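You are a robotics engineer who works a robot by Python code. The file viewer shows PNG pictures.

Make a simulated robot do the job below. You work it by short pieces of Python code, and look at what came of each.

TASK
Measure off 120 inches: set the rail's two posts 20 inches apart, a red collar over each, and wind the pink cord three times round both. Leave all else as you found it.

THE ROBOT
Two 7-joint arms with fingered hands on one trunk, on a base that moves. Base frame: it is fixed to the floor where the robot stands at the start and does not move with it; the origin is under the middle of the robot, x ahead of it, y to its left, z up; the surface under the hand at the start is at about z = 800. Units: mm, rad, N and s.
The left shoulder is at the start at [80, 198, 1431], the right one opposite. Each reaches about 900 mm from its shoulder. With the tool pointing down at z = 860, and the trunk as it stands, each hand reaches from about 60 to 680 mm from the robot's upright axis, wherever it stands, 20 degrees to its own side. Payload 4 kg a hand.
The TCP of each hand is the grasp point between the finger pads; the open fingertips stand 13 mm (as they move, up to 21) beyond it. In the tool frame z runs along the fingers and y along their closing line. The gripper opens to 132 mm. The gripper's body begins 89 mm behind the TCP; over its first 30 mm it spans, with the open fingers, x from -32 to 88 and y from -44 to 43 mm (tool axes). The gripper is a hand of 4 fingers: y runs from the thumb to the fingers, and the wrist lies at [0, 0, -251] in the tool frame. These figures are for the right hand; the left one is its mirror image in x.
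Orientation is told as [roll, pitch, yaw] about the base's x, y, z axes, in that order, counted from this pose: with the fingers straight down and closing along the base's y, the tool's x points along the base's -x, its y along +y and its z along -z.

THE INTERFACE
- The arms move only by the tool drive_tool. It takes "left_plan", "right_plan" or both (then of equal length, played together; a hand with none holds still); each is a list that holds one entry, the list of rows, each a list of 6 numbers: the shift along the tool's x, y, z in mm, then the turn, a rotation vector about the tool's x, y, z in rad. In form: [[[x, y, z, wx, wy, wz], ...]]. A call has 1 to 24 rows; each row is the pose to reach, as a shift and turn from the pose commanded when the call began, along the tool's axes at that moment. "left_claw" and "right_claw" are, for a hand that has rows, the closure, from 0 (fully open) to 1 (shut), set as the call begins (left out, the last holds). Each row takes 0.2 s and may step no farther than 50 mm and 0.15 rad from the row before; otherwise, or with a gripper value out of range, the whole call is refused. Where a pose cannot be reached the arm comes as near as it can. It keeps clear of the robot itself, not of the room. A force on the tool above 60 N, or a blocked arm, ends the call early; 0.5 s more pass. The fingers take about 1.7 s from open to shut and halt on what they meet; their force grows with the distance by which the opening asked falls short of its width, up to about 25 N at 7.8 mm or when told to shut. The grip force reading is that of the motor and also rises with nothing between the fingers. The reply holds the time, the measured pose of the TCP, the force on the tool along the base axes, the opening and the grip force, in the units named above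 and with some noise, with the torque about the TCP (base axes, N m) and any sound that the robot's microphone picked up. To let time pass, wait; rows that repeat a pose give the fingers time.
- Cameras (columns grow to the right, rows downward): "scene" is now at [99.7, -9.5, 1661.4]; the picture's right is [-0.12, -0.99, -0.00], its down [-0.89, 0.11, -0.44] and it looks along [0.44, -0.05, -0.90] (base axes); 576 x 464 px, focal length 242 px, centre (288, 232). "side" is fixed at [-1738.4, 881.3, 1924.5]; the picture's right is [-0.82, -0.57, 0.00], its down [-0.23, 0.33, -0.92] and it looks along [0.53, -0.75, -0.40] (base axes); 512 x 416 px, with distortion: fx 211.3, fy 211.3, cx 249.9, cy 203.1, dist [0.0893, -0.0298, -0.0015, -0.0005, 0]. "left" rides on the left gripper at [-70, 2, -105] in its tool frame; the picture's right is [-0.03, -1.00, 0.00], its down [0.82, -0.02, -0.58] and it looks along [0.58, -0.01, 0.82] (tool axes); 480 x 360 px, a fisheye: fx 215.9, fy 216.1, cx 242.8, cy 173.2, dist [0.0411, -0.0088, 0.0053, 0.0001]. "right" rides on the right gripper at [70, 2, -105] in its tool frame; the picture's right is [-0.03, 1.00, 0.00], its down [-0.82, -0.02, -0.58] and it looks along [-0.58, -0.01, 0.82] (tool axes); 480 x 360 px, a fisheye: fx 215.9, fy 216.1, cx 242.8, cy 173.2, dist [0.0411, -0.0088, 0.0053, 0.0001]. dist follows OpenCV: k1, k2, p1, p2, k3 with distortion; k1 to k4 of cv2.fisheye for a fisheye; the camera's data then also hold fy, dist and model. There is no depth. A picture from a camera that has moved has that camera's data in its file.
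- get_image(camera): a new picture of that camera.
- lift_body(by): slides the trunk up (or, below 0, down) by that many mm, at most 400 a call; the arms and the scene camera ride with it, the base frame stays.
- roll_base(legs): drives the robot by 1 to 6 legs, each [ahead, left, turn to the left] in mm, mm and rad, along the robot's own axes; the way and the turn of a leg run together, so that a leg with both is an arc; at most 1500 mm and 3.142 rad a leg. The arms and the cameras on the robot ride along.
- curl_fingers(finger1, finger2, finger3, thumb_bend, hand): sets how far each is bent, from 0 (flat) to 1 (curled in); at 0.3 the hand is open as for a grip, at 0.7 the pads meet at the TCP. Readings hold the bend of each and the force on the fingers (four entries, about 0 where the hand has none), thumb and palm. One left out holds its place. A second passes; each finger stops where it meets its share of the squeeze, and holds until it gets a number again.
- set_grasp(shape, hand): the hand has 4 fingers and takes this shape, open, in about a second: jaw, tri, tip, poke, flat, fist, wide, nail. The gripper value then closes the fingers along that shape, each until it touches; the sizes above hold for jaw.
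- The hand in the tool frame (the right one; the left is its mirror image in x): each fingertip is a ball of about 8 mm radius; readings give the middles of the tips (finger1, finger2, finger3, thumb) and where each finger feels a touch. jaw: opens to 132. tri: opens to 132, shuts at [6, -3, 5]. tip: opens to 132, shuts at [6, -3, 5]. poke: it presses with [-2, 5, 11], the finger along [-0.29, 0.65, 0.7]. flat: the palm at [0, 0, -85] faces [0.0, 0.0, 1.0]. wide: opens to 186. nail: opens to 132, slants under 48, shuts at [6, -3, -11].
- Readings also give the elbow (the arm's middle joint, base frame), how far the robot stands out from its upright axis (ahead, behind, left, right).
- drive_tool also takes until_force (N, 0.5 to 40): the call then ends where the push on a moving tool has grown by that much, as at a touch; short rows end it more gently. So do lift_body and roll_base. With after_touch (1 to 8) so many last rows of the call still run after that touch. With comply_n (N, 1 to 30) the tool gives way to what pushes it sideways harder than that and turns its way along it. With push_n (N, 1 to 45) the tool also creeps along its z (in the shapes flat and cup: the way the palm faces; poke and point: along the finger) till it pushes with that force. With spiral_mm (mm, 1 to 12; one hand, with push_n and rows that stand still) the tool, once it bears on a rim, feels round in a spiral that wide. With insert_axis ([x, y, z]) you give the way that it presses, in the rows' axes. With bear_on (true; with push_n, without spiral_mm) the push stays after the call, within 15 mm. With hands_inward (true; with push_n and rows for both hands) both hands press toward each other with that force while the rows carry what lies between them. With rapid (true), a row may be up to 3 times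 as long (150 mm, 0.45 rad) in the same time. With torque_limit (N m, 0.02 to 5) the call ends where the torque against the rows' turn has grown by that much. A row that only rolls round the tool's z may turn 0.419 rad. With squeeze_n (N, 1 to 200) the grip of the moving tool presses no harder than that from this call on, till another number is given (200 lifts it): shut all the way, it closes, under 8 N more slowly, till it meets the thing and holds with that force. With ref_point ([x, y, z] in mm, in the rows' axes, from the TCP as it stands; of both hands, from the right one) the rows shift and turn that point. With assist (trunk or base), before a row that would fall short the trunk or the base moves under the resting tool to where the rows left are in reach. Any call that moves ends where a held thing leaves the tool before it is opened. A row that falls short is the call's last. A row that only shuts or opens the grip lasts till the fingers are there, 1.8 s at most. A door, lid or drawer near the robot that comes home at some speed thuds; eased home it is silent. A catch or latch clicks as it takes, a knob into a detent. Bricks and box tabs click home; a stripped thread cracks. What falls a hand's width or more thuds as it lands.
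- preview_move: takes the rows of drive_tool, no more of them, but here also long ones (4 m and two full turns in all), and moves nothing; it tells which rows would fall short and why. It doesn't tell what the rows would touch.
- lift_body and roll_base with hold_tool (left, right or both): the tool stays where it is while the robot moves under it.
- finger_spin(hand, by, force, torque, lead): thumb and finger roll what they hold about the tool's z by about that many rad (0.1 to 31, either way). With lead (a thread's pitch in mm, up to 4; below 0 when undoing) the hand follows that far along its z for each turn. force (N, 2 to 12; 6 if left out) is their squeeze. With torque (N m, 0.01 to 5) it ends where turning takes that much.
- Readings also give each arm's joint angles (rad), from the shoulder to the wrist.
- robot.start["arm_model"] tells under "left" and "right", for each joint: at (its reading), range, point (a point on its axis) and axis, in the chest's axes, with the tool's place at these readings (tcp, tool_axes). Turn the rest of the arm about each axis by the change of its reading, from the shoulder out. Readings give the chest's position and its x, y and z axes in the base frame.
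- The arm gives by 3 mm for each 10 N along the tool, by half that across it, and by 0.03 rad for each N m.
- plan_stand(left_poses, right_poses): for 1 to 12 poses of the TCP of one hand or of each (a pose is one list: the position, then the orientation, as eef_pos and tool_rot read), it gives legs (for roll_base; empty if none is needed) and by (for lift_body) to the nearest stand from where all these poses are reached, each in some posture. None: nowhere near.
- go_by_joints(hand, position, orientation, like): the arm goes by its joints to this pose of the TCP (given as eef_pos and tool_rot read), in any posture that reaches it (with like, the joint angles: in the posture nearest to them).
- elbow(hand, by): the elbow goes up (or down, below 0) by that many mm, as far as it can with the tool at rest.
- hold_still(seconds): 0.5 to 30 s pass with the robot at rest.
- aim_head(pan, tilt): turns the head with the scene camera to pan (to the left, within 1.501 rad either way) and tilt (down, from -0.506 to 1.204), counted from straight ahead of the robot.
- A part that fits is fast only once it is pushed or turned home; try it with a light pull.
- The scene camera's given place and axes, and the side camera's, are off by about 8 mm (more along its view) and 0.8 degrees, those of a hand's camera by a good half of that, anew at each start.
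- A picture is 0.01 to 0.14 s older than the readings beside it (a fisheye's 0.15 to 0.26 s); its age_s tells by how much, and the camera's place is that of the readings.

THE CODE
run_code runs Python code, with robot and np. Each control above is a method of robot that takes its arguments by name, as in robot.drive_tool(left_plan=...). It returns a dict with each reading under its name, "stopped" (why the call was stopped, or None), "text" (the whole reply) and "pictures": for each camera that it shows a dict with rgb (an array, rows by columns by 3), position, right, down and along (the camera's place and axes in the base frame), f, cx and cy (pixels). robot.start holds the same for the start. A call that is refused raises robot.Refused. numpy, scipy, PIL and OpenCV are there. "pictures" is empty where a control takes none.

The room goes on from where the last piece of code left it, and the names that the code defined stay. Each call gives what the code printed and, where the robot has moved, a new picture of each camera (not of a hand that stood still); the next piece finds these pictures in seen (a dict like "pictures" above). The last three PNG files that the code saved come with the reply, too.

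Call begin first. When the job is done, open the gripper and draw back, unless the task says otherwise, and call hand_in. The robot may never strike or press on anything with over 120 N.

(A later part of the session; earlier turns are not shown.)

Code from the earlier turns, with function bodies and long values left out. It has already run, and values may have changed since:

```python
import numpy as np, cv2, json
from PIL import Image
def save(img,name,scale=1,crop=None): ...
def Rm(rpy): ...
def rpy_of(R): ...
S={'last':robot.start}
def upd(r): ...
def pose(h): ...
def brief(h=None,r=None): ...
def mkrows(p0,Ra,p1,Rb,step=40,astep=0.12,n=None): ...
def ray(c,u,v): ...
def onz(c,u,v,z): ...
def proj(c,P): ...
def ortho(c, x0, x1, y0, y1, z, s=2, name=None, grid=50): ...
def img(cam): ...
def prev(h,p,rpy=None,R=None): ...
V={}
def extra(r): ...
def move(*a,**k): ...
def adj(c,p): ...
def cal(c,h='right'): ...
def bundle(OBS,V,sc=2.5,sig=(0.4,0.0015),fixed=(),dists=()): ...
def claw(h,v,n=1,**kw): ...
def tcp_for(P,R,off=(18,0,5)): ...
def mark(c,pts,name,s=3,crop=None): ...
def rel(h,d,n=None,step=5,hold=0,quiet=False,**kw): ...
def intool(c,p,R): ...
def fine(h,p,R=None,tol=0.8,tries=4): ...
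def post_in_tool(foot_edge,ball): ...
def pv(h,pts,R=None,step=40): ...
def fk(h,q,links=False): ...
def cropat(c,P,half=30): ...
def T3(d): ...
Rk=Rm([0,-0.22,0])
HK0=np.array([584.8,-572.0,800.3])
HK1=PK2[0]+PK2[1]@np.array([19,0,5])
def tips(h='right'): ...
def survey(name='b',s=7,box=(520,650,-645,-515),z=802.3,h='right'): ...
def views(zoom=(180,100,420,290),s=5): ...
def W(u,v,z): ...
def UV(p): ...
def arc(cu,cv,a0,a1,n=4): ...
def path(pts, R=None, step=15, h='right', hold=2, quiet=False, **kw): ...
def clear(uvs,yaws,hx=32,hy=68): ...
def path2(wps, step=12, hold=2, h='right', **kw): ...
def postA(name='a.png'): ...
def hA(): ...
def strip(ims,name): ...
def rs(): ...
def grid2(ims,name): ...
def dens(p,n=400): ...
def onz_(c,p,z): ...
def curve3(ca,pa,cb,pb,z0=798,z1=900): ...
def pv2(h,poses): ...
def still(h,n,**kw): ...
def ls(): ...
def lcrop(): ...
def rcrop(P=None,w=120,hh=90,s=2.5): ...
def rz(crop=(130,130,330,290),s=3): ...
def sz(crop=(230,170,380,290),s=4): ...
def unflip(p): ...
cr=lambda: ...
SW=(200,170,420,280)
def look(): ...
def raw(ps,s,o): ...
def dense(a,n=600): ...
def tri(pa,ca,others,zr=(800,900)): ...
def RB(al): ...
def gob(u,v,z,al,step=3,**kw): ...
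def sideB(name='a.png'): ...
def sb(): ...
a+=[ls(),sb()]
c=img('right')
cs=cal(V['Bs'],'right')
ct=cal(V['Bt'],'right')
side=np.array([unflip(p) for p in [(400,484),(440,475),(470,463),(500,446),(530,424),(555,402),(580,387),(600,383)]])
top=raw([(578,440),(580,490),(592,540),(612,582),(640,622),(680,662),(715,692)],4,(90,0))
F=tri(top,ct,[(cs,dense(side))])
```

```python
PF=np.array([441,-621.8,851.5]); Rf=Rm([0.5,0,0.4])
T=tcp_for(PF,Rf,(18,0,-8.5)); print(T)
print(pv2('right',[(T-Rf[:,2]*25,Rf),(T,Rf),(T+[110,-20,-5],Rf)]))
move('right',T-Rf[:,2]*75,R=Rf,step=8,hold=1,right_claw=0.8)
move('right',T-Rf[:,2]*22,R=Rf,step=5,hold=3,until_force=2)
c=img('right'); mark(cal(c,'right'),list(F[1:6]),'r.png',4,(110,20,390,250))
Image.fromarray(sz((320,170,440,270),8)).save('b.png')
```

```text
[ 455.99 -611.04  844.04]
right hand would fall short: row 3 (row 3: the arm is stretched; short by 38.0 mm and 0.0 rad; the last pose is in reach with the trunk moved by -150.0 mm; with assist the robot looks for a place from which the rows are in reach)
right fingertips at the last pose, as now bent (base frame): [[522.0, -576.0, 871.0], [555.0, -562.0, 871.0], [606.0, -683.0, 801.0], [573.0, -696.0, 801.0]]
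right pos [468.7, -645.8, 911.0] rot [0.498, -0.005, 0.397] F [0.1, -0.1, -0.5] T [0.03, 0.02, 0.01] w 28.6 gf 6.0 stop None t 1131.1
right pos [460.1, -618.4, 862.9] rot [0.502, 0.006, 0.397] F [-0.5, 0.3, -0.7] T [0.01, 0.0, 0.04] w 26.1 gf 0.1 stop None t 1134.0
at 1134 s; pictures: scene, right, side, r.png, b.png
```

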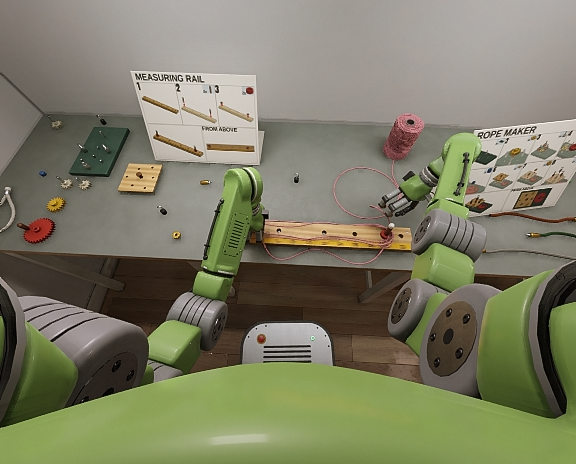

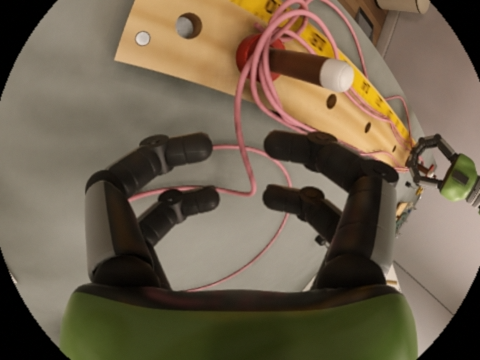

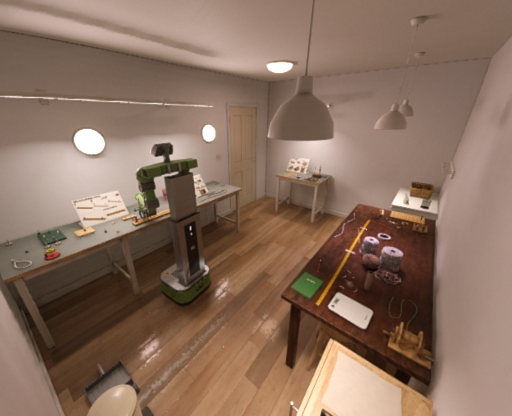

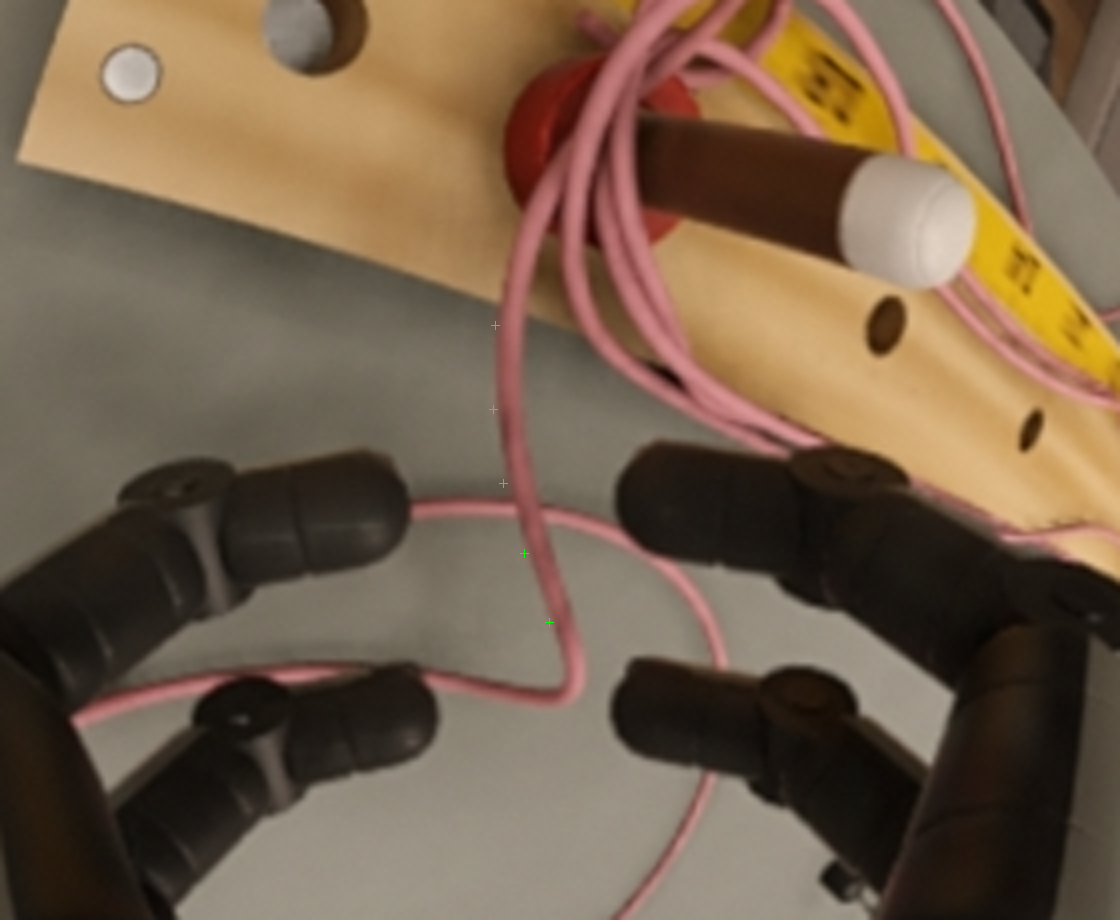

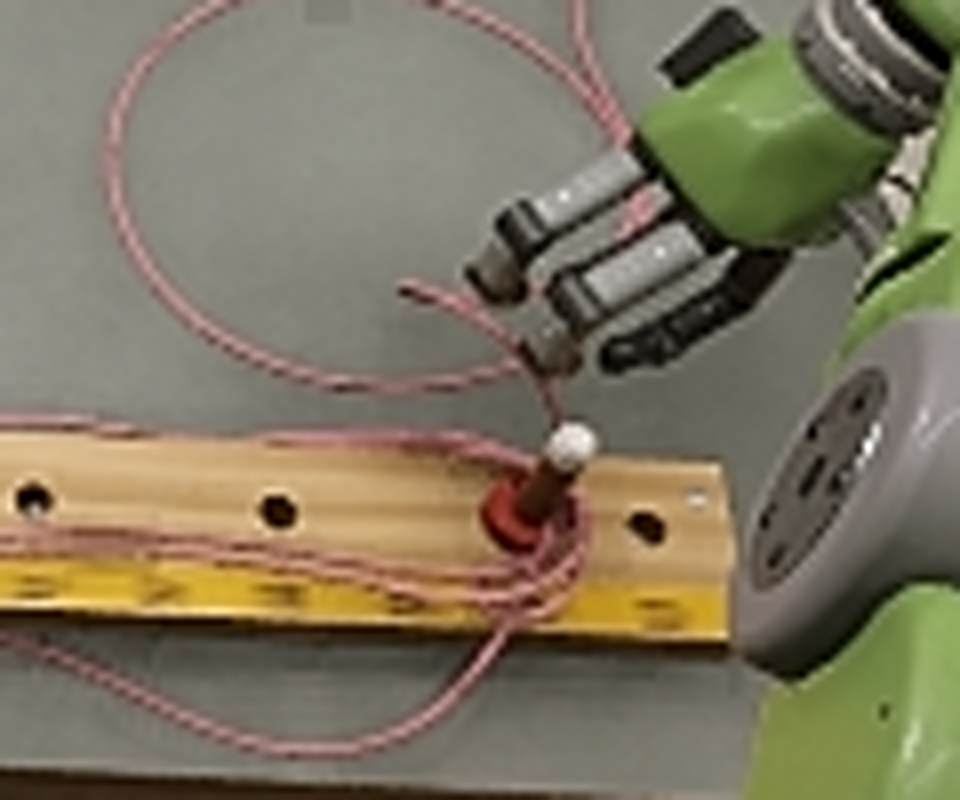

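```python
h='right'; T2=T+Rf[:,1]*1.0
move(h,T2,R=Rf,step=3,hold=2,until_force=2); fine(h,T2,R=Rf)
still(h,9,squeeze_n=5,right_claw=1.0); still(h,4,squeeze_n=12); still(h,4,squeeze_n=20); print(S['last']['right_fingertips']); a=[rs()]
offF=(18,0,-8)
def gof(x,y,z,rpy,**kw): R=Rm(rpy); return move('right',tcp_for(np.array([x,y,z],float),R,offF),R=R,step=2.5,hold=2,until_force=1.5,**kw)
print(pv2('right',[(tcp_for(np.array([555,-625,843.]),Rm([0.45,-0.25,0.1]),offF),Rm([0.45,-0.25,0.1]))]))
gof(476,-622,847,[0.48,-0.08,0.25]); a+=[rs()]
Image.fromarray(np.vstack([np.hstack(a),sz((230,185,430,275),6)])).save('g.png')
```

```text
right pos [456.2, -610.8, 843.7] rot [0.501, -0.003, 0.405] F [0.0, 0.3, -0.8] T [-0.02, -0.03, 0.01] w 26.1 gf 0.1 stop None t 1136.0
right pos [457.1, -610.8, 844.2] rot [0.501, -0.003, 0.405] F [0.4, -0.5, -0.6] T [0.0, 0.02, 0.03] w 26.1 gf 0.0 stop None t 1140.1
right pos [457.1, -610.9, 844.4] rot [0.501, -0.003, 0.405] F [0.4, -0.9, 0.2] T [0.01, 0.01, 0.0] w 0.0 gf 5.0 stop None t 1143.1
   ff [0.0, 0.0, 0.0, 0.0, 0.0, 0.0] [-0.04, -0.03, -0.01]
right pos [457.2, -611.0, 844.4] rot [0.501, -0.003, 0.405] F [-0.1, -0.5, -0.2] T [-0.01, -0.02, 0.02] w 0.0 gf 12.2 stop None t 1144.0
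   ff [0.1, 0.1, 0.0, 0.0, 0.0, 0.0] [0.0, -0.26, 0.22]
right pos [457.1, -610.9, 844.4] rot [0.501, -0.003, 0.405] F [-0.3, 0.4, 0.3] T [-0.03, -0.01, 0.01] w 0.0 gf 20.3 stop None t 1144.9
   ff [0.1, 0.0, 0.0, 0.1, 0.0, 0.0] [0.26, 0.17, -0.23]
[[17.5, 6.1, -10.3], [-17.9, 5.6, -9.6], [-18.2, -6.7, -9.7], [18.4, -6.8, -8.9]]
every row is in reach
right fingertips at the last pose, as now bent (base frame): [[553.0, -619.0, 847.0], [587.0, -616.0, 856.0], [590.0, -626.0, 851.0], [555.0, -630.0, 841.0]]
right pos [459.6, -609.5, 842.9] rot [0.5, -0.008, 0.387] F [0.7, -0.2, -0.9] T [0.0, 0.02, 0.0] w 0.0 gf 20.4 stop stopped in row 3 (right hand): the force on the tool changed by as much as was asked; the commanded pose now lies on the row's line, as far along as the tool got t 1146.1
   !! stopped in row 3 (right hand): the force on the tool changed by as much as was asked; the commanded pose now lies on the row's line, as far along as the tool got
at 1146 s; pictures: scene, right, side, g.png
```

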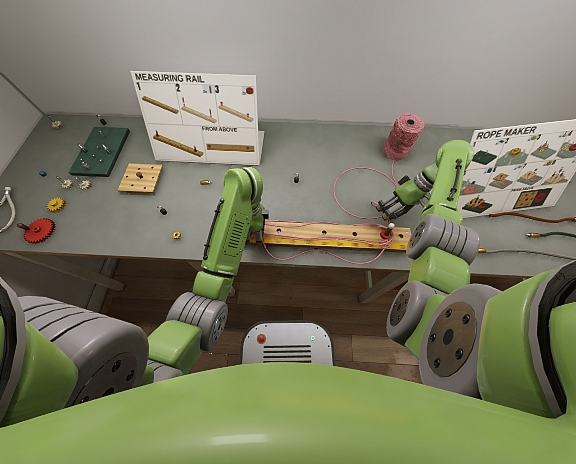

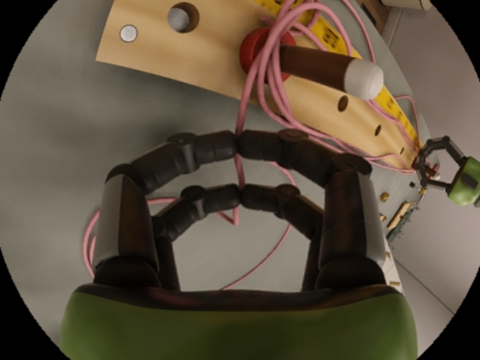

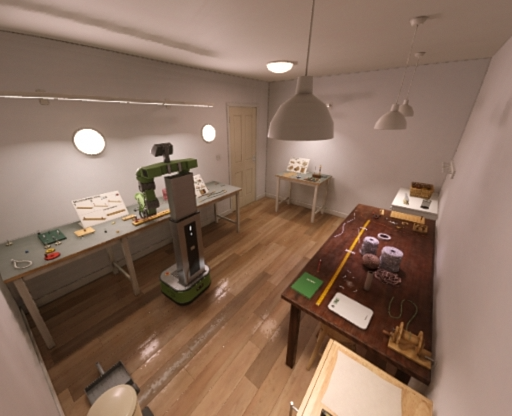

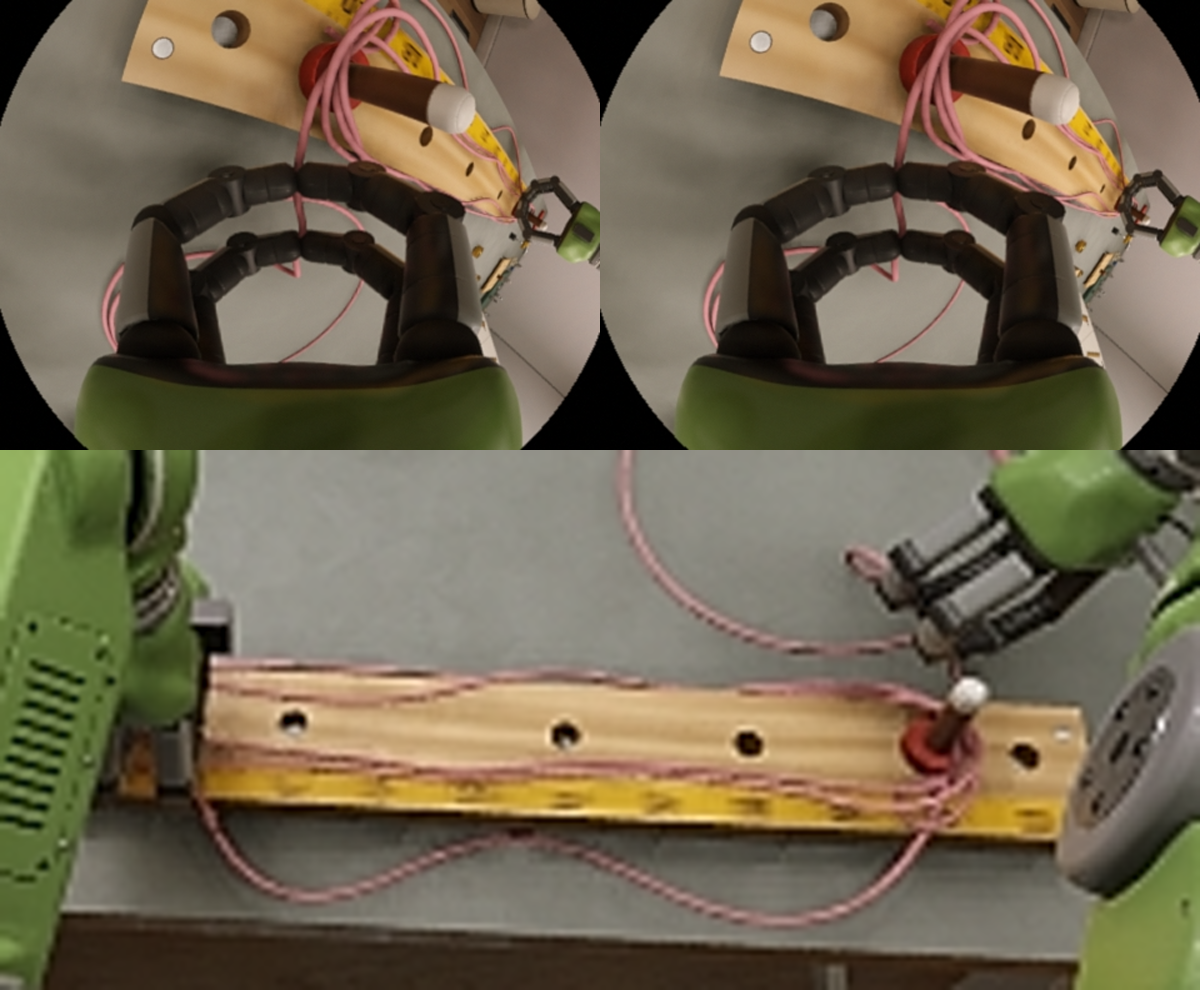

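```python
def gof(x,y,z,rpy,f=2.5): R=Rm(rpy); r=move('right',tcp_for(np.array([x,y,z],float),R,offF),R=R,step=2.5,hold=4,until_force=f); print(S['last'].get('right_mean force')); return r
gof(476,-622,846,[0.48,-0.08,0.25]); a=[sz((230,185,430,275),6)]; b=[rs()]
gof(510,-623,843,[0.46,-0.16,0.15]); a+=[sz((230,185,430,275),6)]; b+=[rs()]
Image.fromarray(np.vstack(a)).save('g.png'); grid2(b,'r.png')
```

```text
right pos [492.3, -614.1, 841.5] rot [0.474, -0.087, 0.247] F [0.1, -0.5, -1.2] T [-0.02, -0.03, -0.01] w 0.0 gf 19.7 stop None t 1149.8
[-0.12, 0.01, -0.02]
right pos [531.0, -616.7, 837.4] rot [0.456, -0.158, 0.152] F [0.0, 0.2, 0.0] T [-0.03, 0.0, 0.0] w 0.0 gf 19.4 stop None t 1153.8
[-0.26, -0.15, -0.06]
at 1154 s; pictures: scene, right, side, g.png, r.png
```

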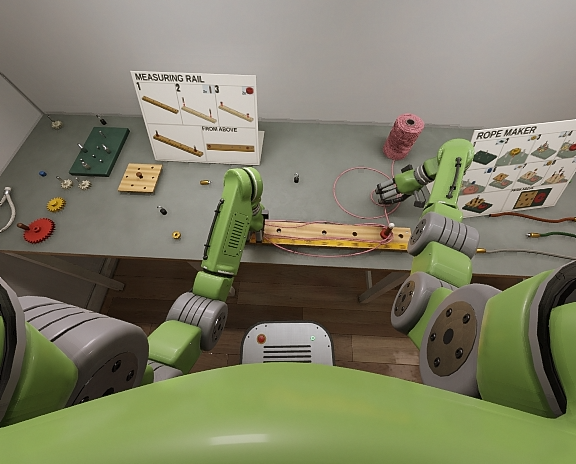

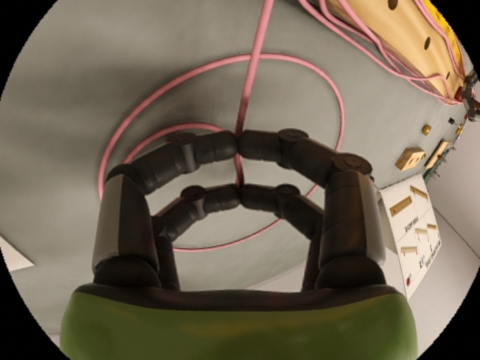

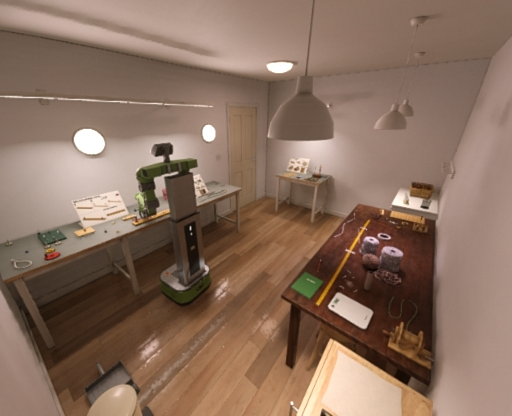

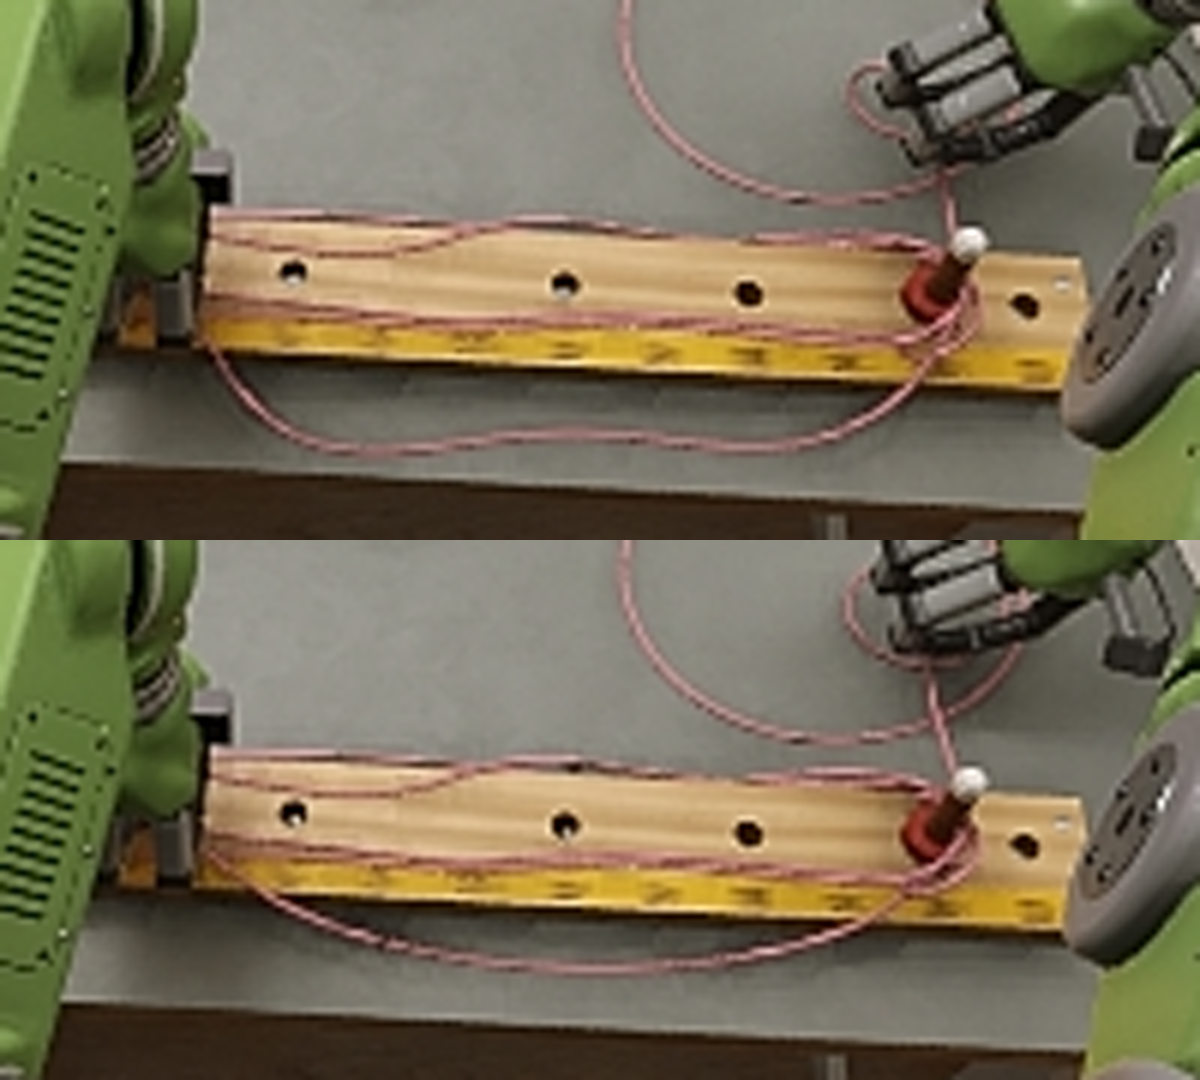

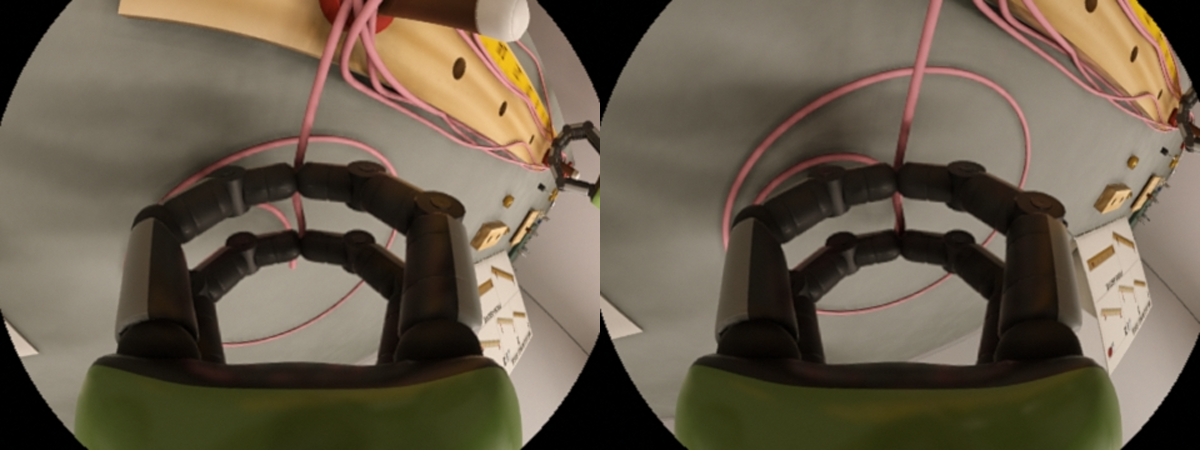

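```python
gof(527,-623,842,[0.45,-0.2,0.12]); a=[sz((230,185,430,275),6)]
gof(538,-623,841,[0.45,-0.22,0.1]); a+=[sz((230,185,430,275),6)]
Image.fromarray(np.vstack(a)).save('g.png'); grid2([ls(),rs()],'r.png'); brief()
```

```text
right pos [544.8, -616.6, 839.9] rot [0.454, -0.201, 0.112] F [-0.2, 1.0, -0.4] T [0.02, 0.0, -0.02] w 0.0 gf 19.8 stop None t 1156.0
[-0.25, 0.08, 0.15]
right pos [555.7, -619.0, 836.7] rot [0.447, -0.224, 0.107] F [-0.4, -0.5, 0.0] T [-0.02, 0.0, 0.02] w 0.0 gf 20.5 stop None t 1158.0
[-0.32, -0.38, 0.31]
left pos [399.7, -183.5, 843.1] rot [-0.002, 0.005, 1.508] F [-0.4, -0.4, -0.1] T [-0.04, -0.04, 0.0] w 0.2 gf 9.1 stop None t 1158.0
right pos [555.7, -619.0, 836.7] rot [0.447, -0.224, 0.107] F [-0.4, -0.5, 0.0] T [-0.02, 0.0, 0.02] w 0.0 gf 20.5 stop None t 1158.0
at 1158 s; pictures: scene, right, side, g.png, r.png
```

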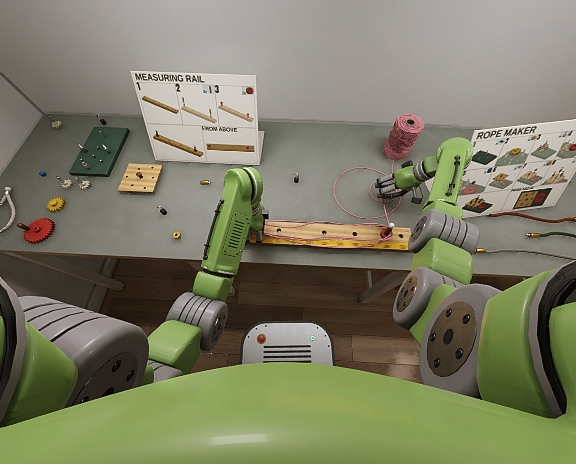

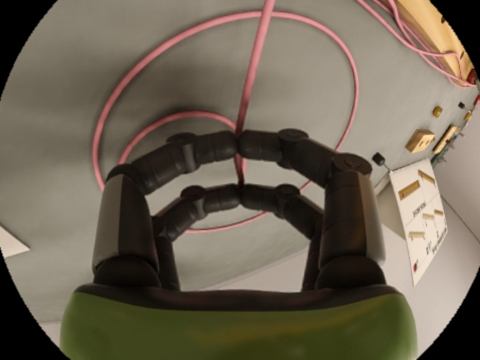

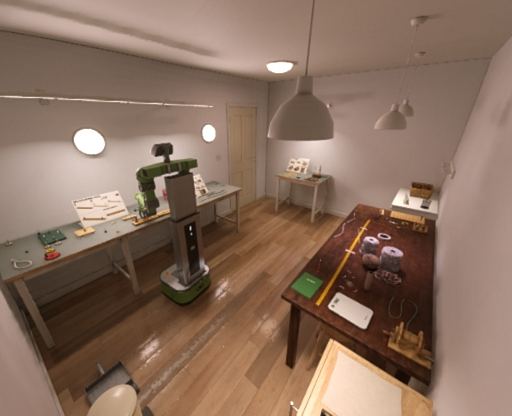

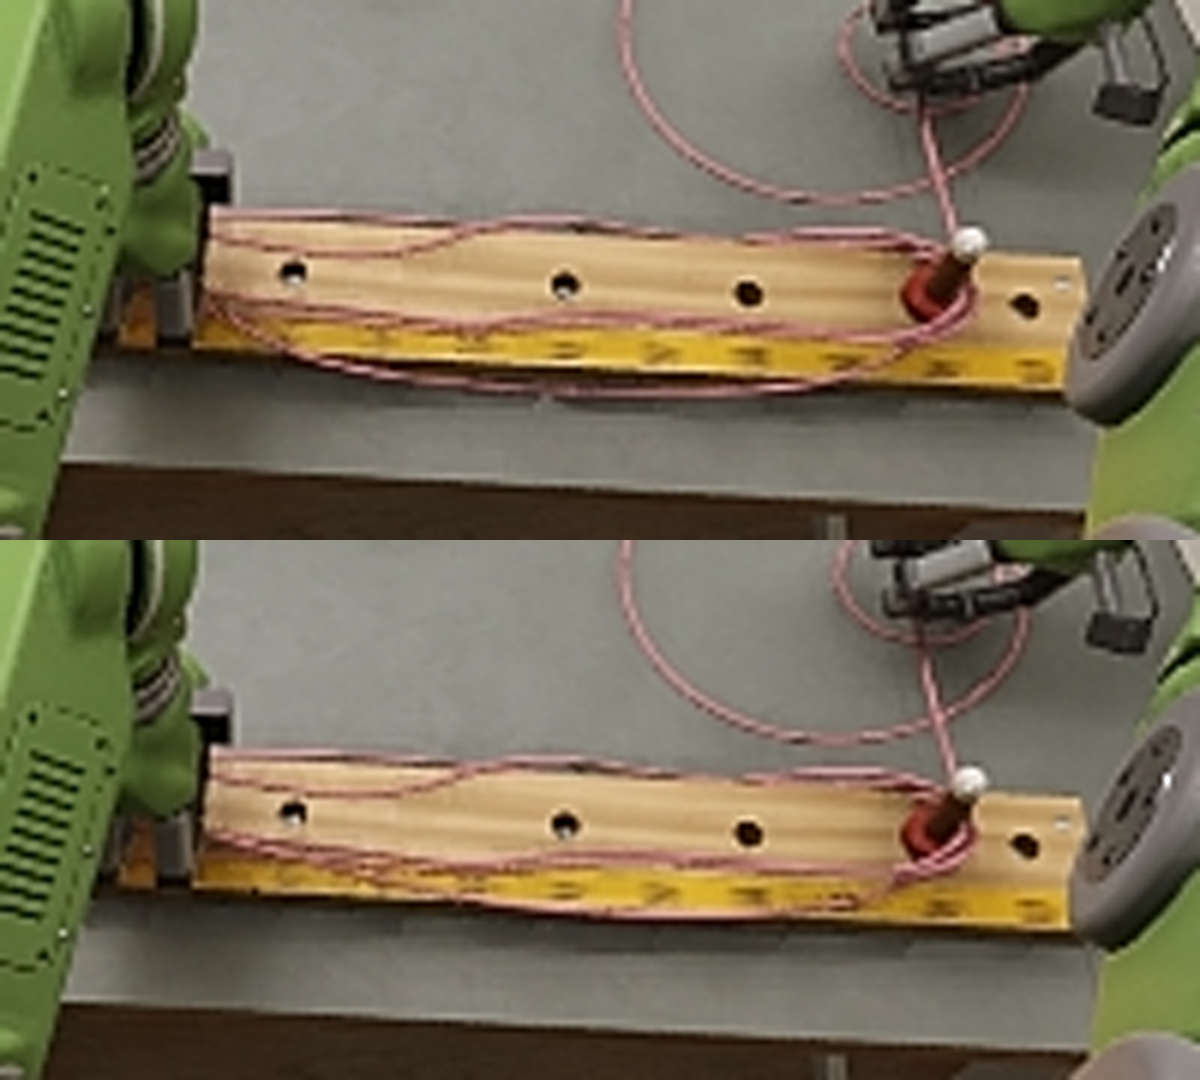

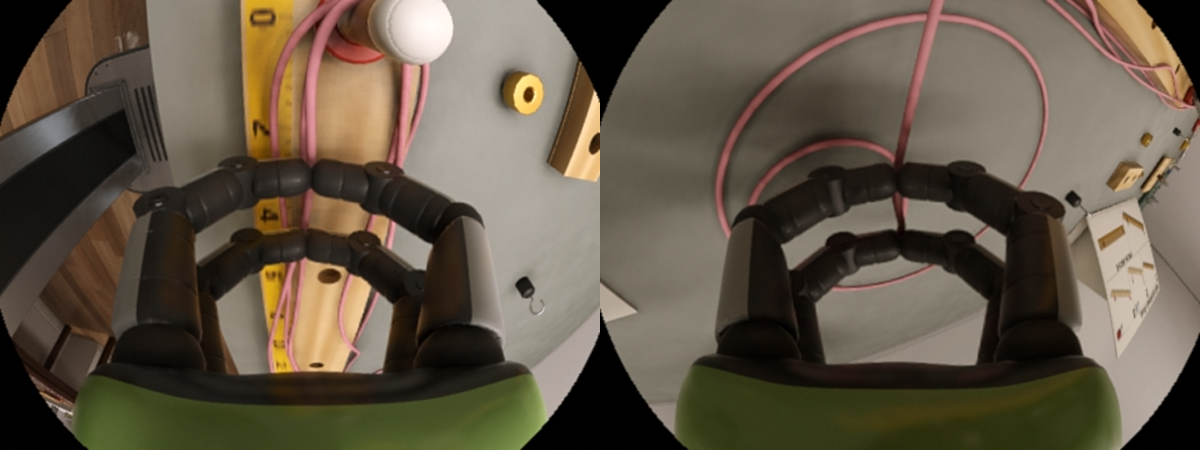

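```python
claw('left',0.85,5); rel('left',[0,0,25],step=3,hold=1); a=[ls()]
claw('left',1.0,6,squeeze_n=5)
path2([(458,-14,870,1.51)],step=4,h='left',until_force=3); a+=[ls()]
gof(548,-623,841,[0.45,-0.24,0.1])
Image.fromarray(np.vstack([np.hstack(a),sz((230,185,430,275),6)])).save('g.png'); save(img('left'),'l.png',4,(130,0,400,200))
```

```text
left pos [399.2, -183.4, 868.5] rot [-0.004, 0.005, 1.508] F [-1.1, 0.2, 0.3] T [0.02, -0.02, 0.01] w 18.3 gf 0.0 stop None t 1161.9
   ff [0.0, 0.0, 0.1, 0.0, 0.0, 0.0] None None
min clearance 9
uv [460. -13.] z 869.7 meanF [0.6, 0.3, -0.2] gf 5.4 t 1166.4
right pos [567.6, -614.8, 838.9] rot [0.457, -0.239, 0.097] F [-0.5, -0.7, -0.9] T [0.03, 0.0, 0.03] w 0.0 gf 19.9 stop None t 1168.4
[0.11, 0.16, 0.29]
at 1168 s; pictures: scene, right, left, side, g.png, l.png
```

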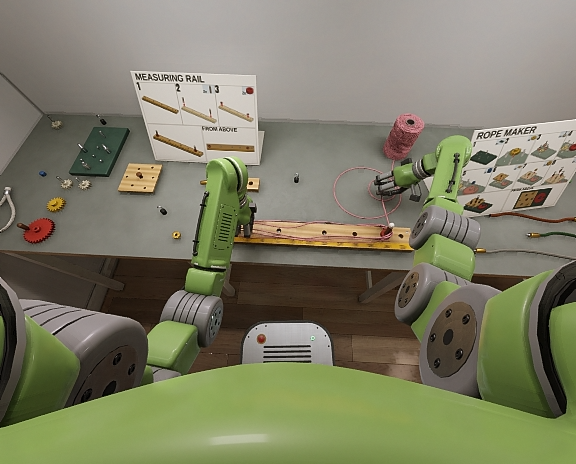

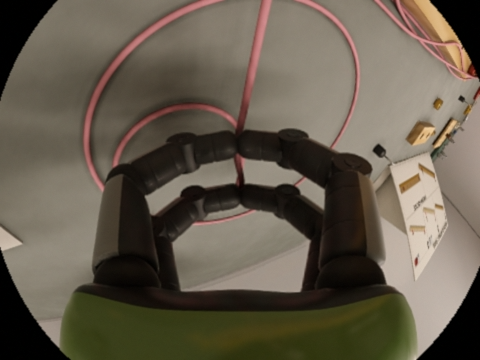

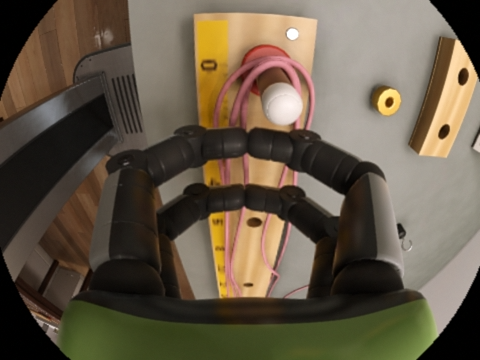

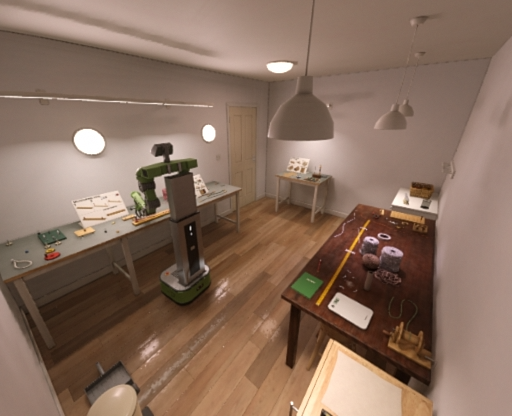

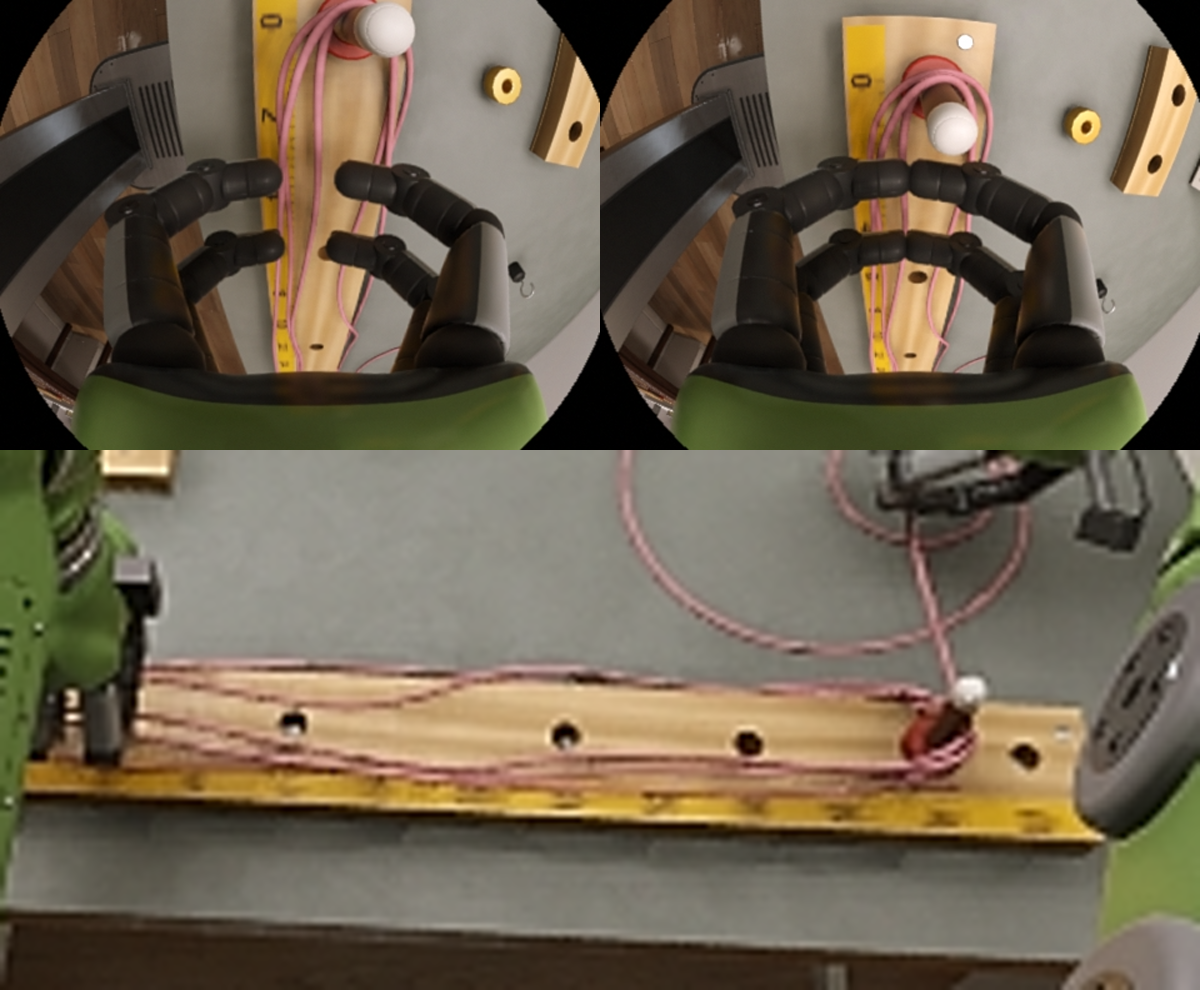

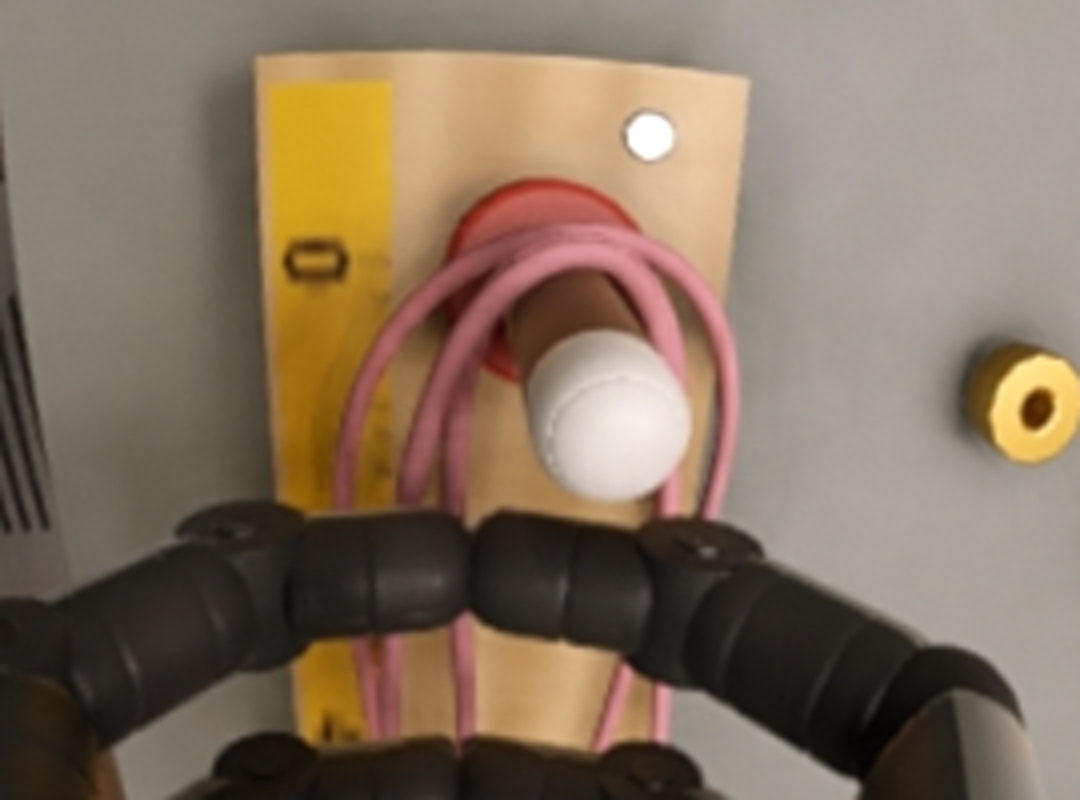

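```python
gof(546,-628,828,[0.15,-0.2,0.05]); gof(544,-630,816,[0.05,-0.15,0.05])
claw('right',0.8,5); rel('right',[0,0,50],step=5,hold=1); rel('right',[0,0,70],step=12,hold=1,right_claw=0.0)
move('right',[420,-620,945],R=Rm([0,0,0]),step=15,hold=3)
c=img('right'); V['Bt']=c; save(c,'r.png',2.5)
move('right',[400,-680,965],R=Rm([0,0,0.5]),step=12,hold=1)
move('right',[410,-760,915],R=Rm([0,-0.35,1.25]),step=10,hold=3); sideB('a.png')
Image.fromarray(sz((220,150,430,275),1200/210)).save('b.png')
```

```text
right pos [563.4, -627.5, 824.4] rot [0.147, -0.203, 0.047] F [-0.6, 0.8, -0.3] T [0.0, 0.04, 0.0] w 0.0 gf 20.2 stop None t 1171.3
[-0.11, 0.11, 0.06]
right pos [563.3, -629.5, 810.8] rot [0.05, -0.148, 0.056] F [0.2, 0.2, -0.3] T [0.0, 0.0, -0.02] w 0.0 gf 19.9 stop None t 1173.5
[-0.25, -0.21, 0.16]
right pos [563.5, -629.4, 860.8] rot [0.05, -0.15, 0.056] F [0.2, -0.2, -0.2] T [0.0, -0.01, 0.0] w 27.1 gf 0.1 stop None t 1177.9
   ff [0.0, 0.0, 0.0, 0.0, 0.0, 0.1] None None
right pos [564.6, -628.7, 930.3] rot [0.048, -0.149, 0.057] F [0.0, -0.4, 0.0] T [-0.01, -0.02, -0.03] w 132.3 gf 0.0 stop None t 1179.4
   ff [0.1, 0.0, 0.1, 0.0, 0.0, 0.0] None None
right pos [422.1, -619.9, 945.8] rot [0.0, 0.003, -0.006] F [0.5, -0.3, -0.8] T [0.01, 0.03, -0.03] w 131.2 gf 0.0 stop None t 1182.1
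right pos [396.4, -681.7, 964.7] rot [0.002, -0.001, 0.504] F [0.3, 2.0, 0.0] T [0.01, -0.02, -0.01] w 131.2 gf 0.1 stop None t 1183.8
right pos [410.6, -758.1, 916.0] rot [0.004, -0.353, 1.245] F [-0.3, -0.2, -0.1] T [-0.02, 0.01, 0.0] w 131.2 gf 0.2 stop None t 1186.4
at 1186 s; pictures: scene, right, side, r.png, a.png, b.png
```

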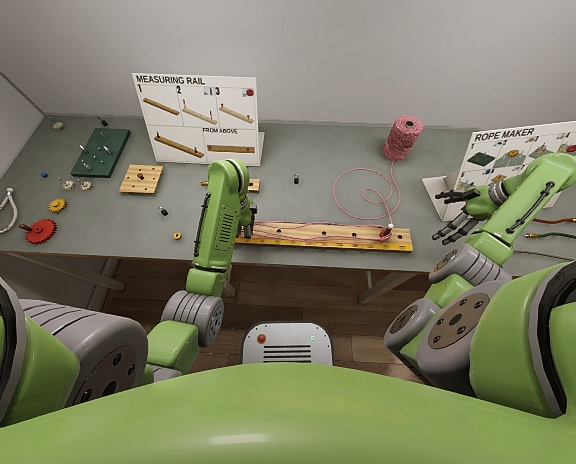

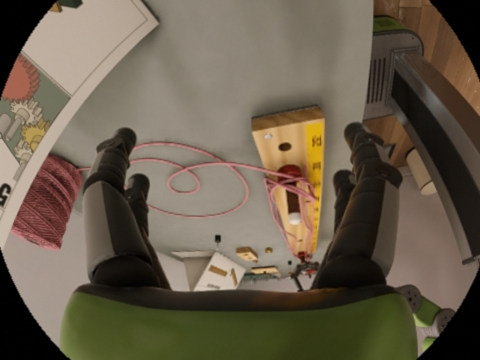

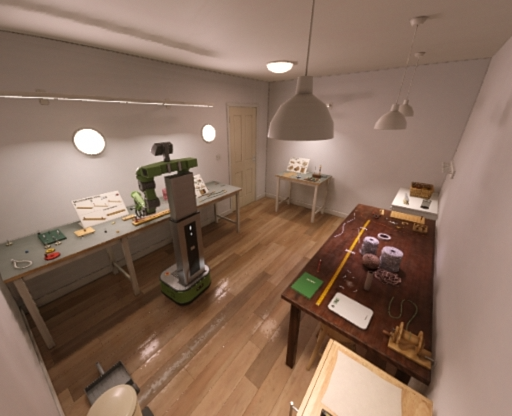

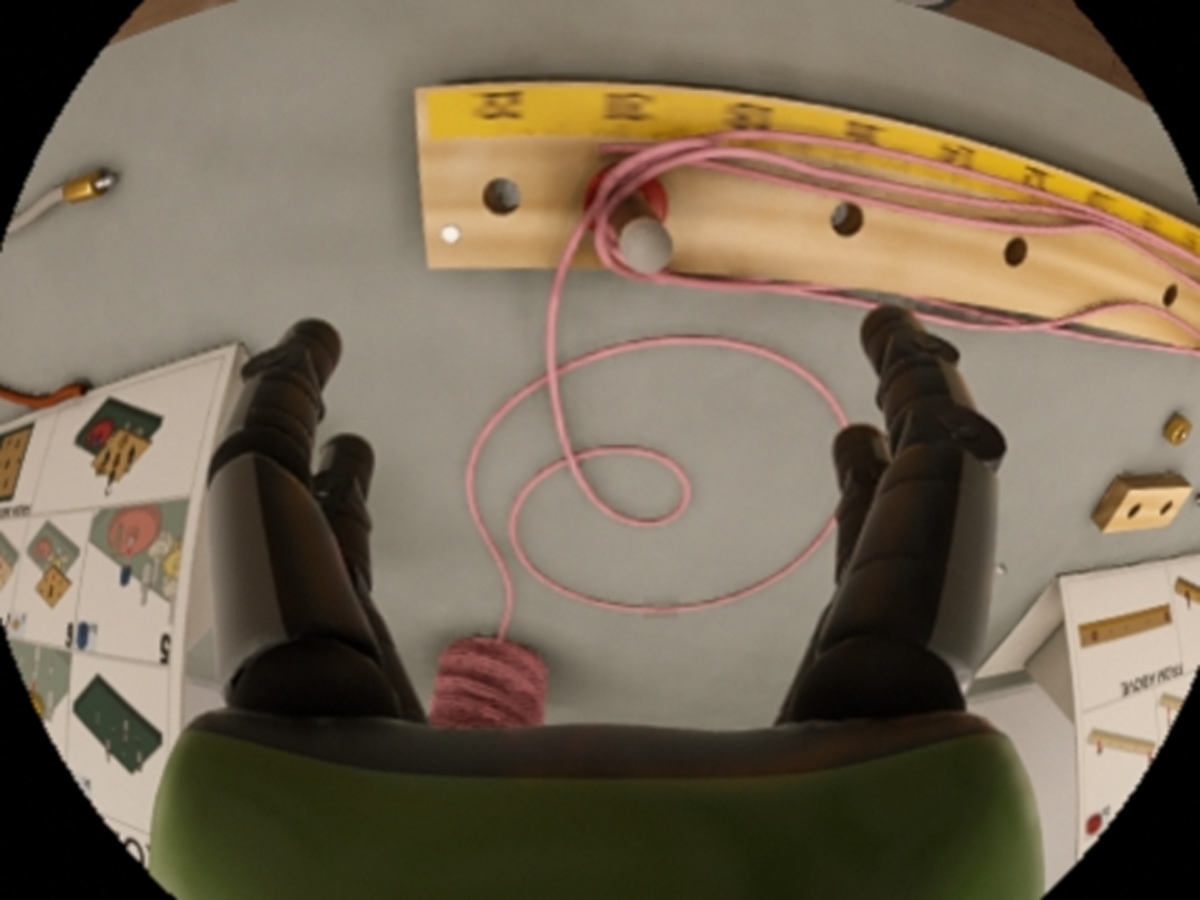

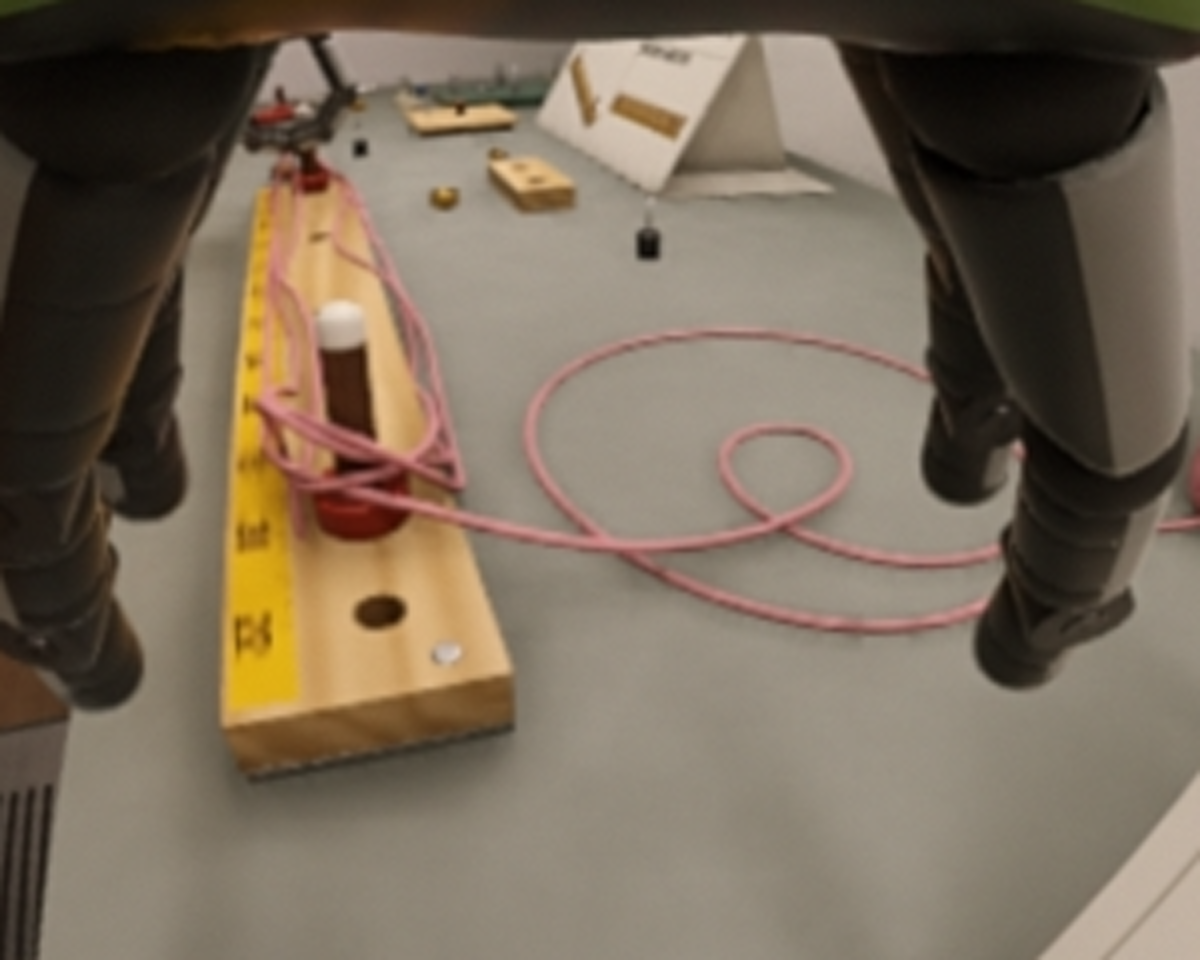

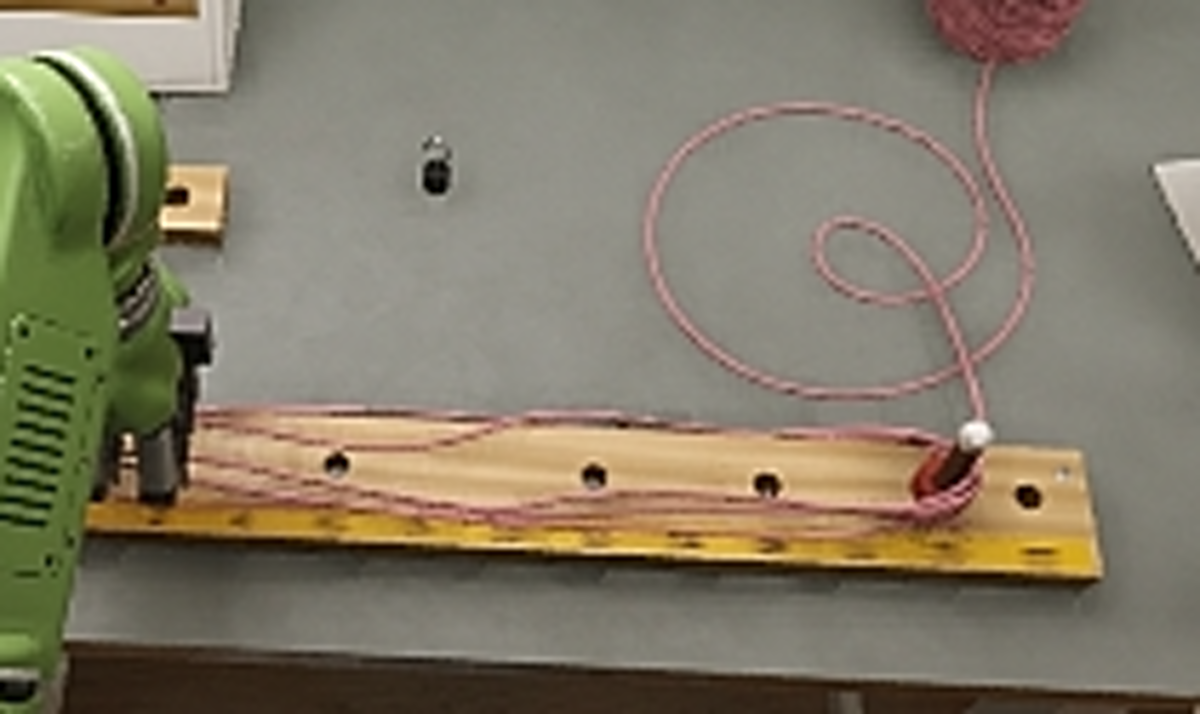

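```python
ct=cal(V['Bt'],'right'); im=ortho(ct,450,730,-730,-440,803,s=3,grid=50)
cv2.circle(im,(int((-440-HK0[1])*3),int((730-HK0[0])*3)),27,(0,255,0),1); Image.fromarray(im).save('o.png'); print(HK0,HK1)
print(Rk, rpy_of(Rk))
c=img('scene'); mark(c,[np.r_[HK0[:2],800.3],np.r_[HK1[:2],800.3]],'b.png',6,(270,140,430,240))
```

```text
[ 584.8 -572.   800.3] [ 637.17 -318.63  800.3 ]
[[-0.98  0.    0.22]
 [ 0.    1.    0.  ]
 [-0.22  0.   -0.98]] [ 0.   -0.22  0.  ]
at 1186 s; pictures: o.png, b.png
```

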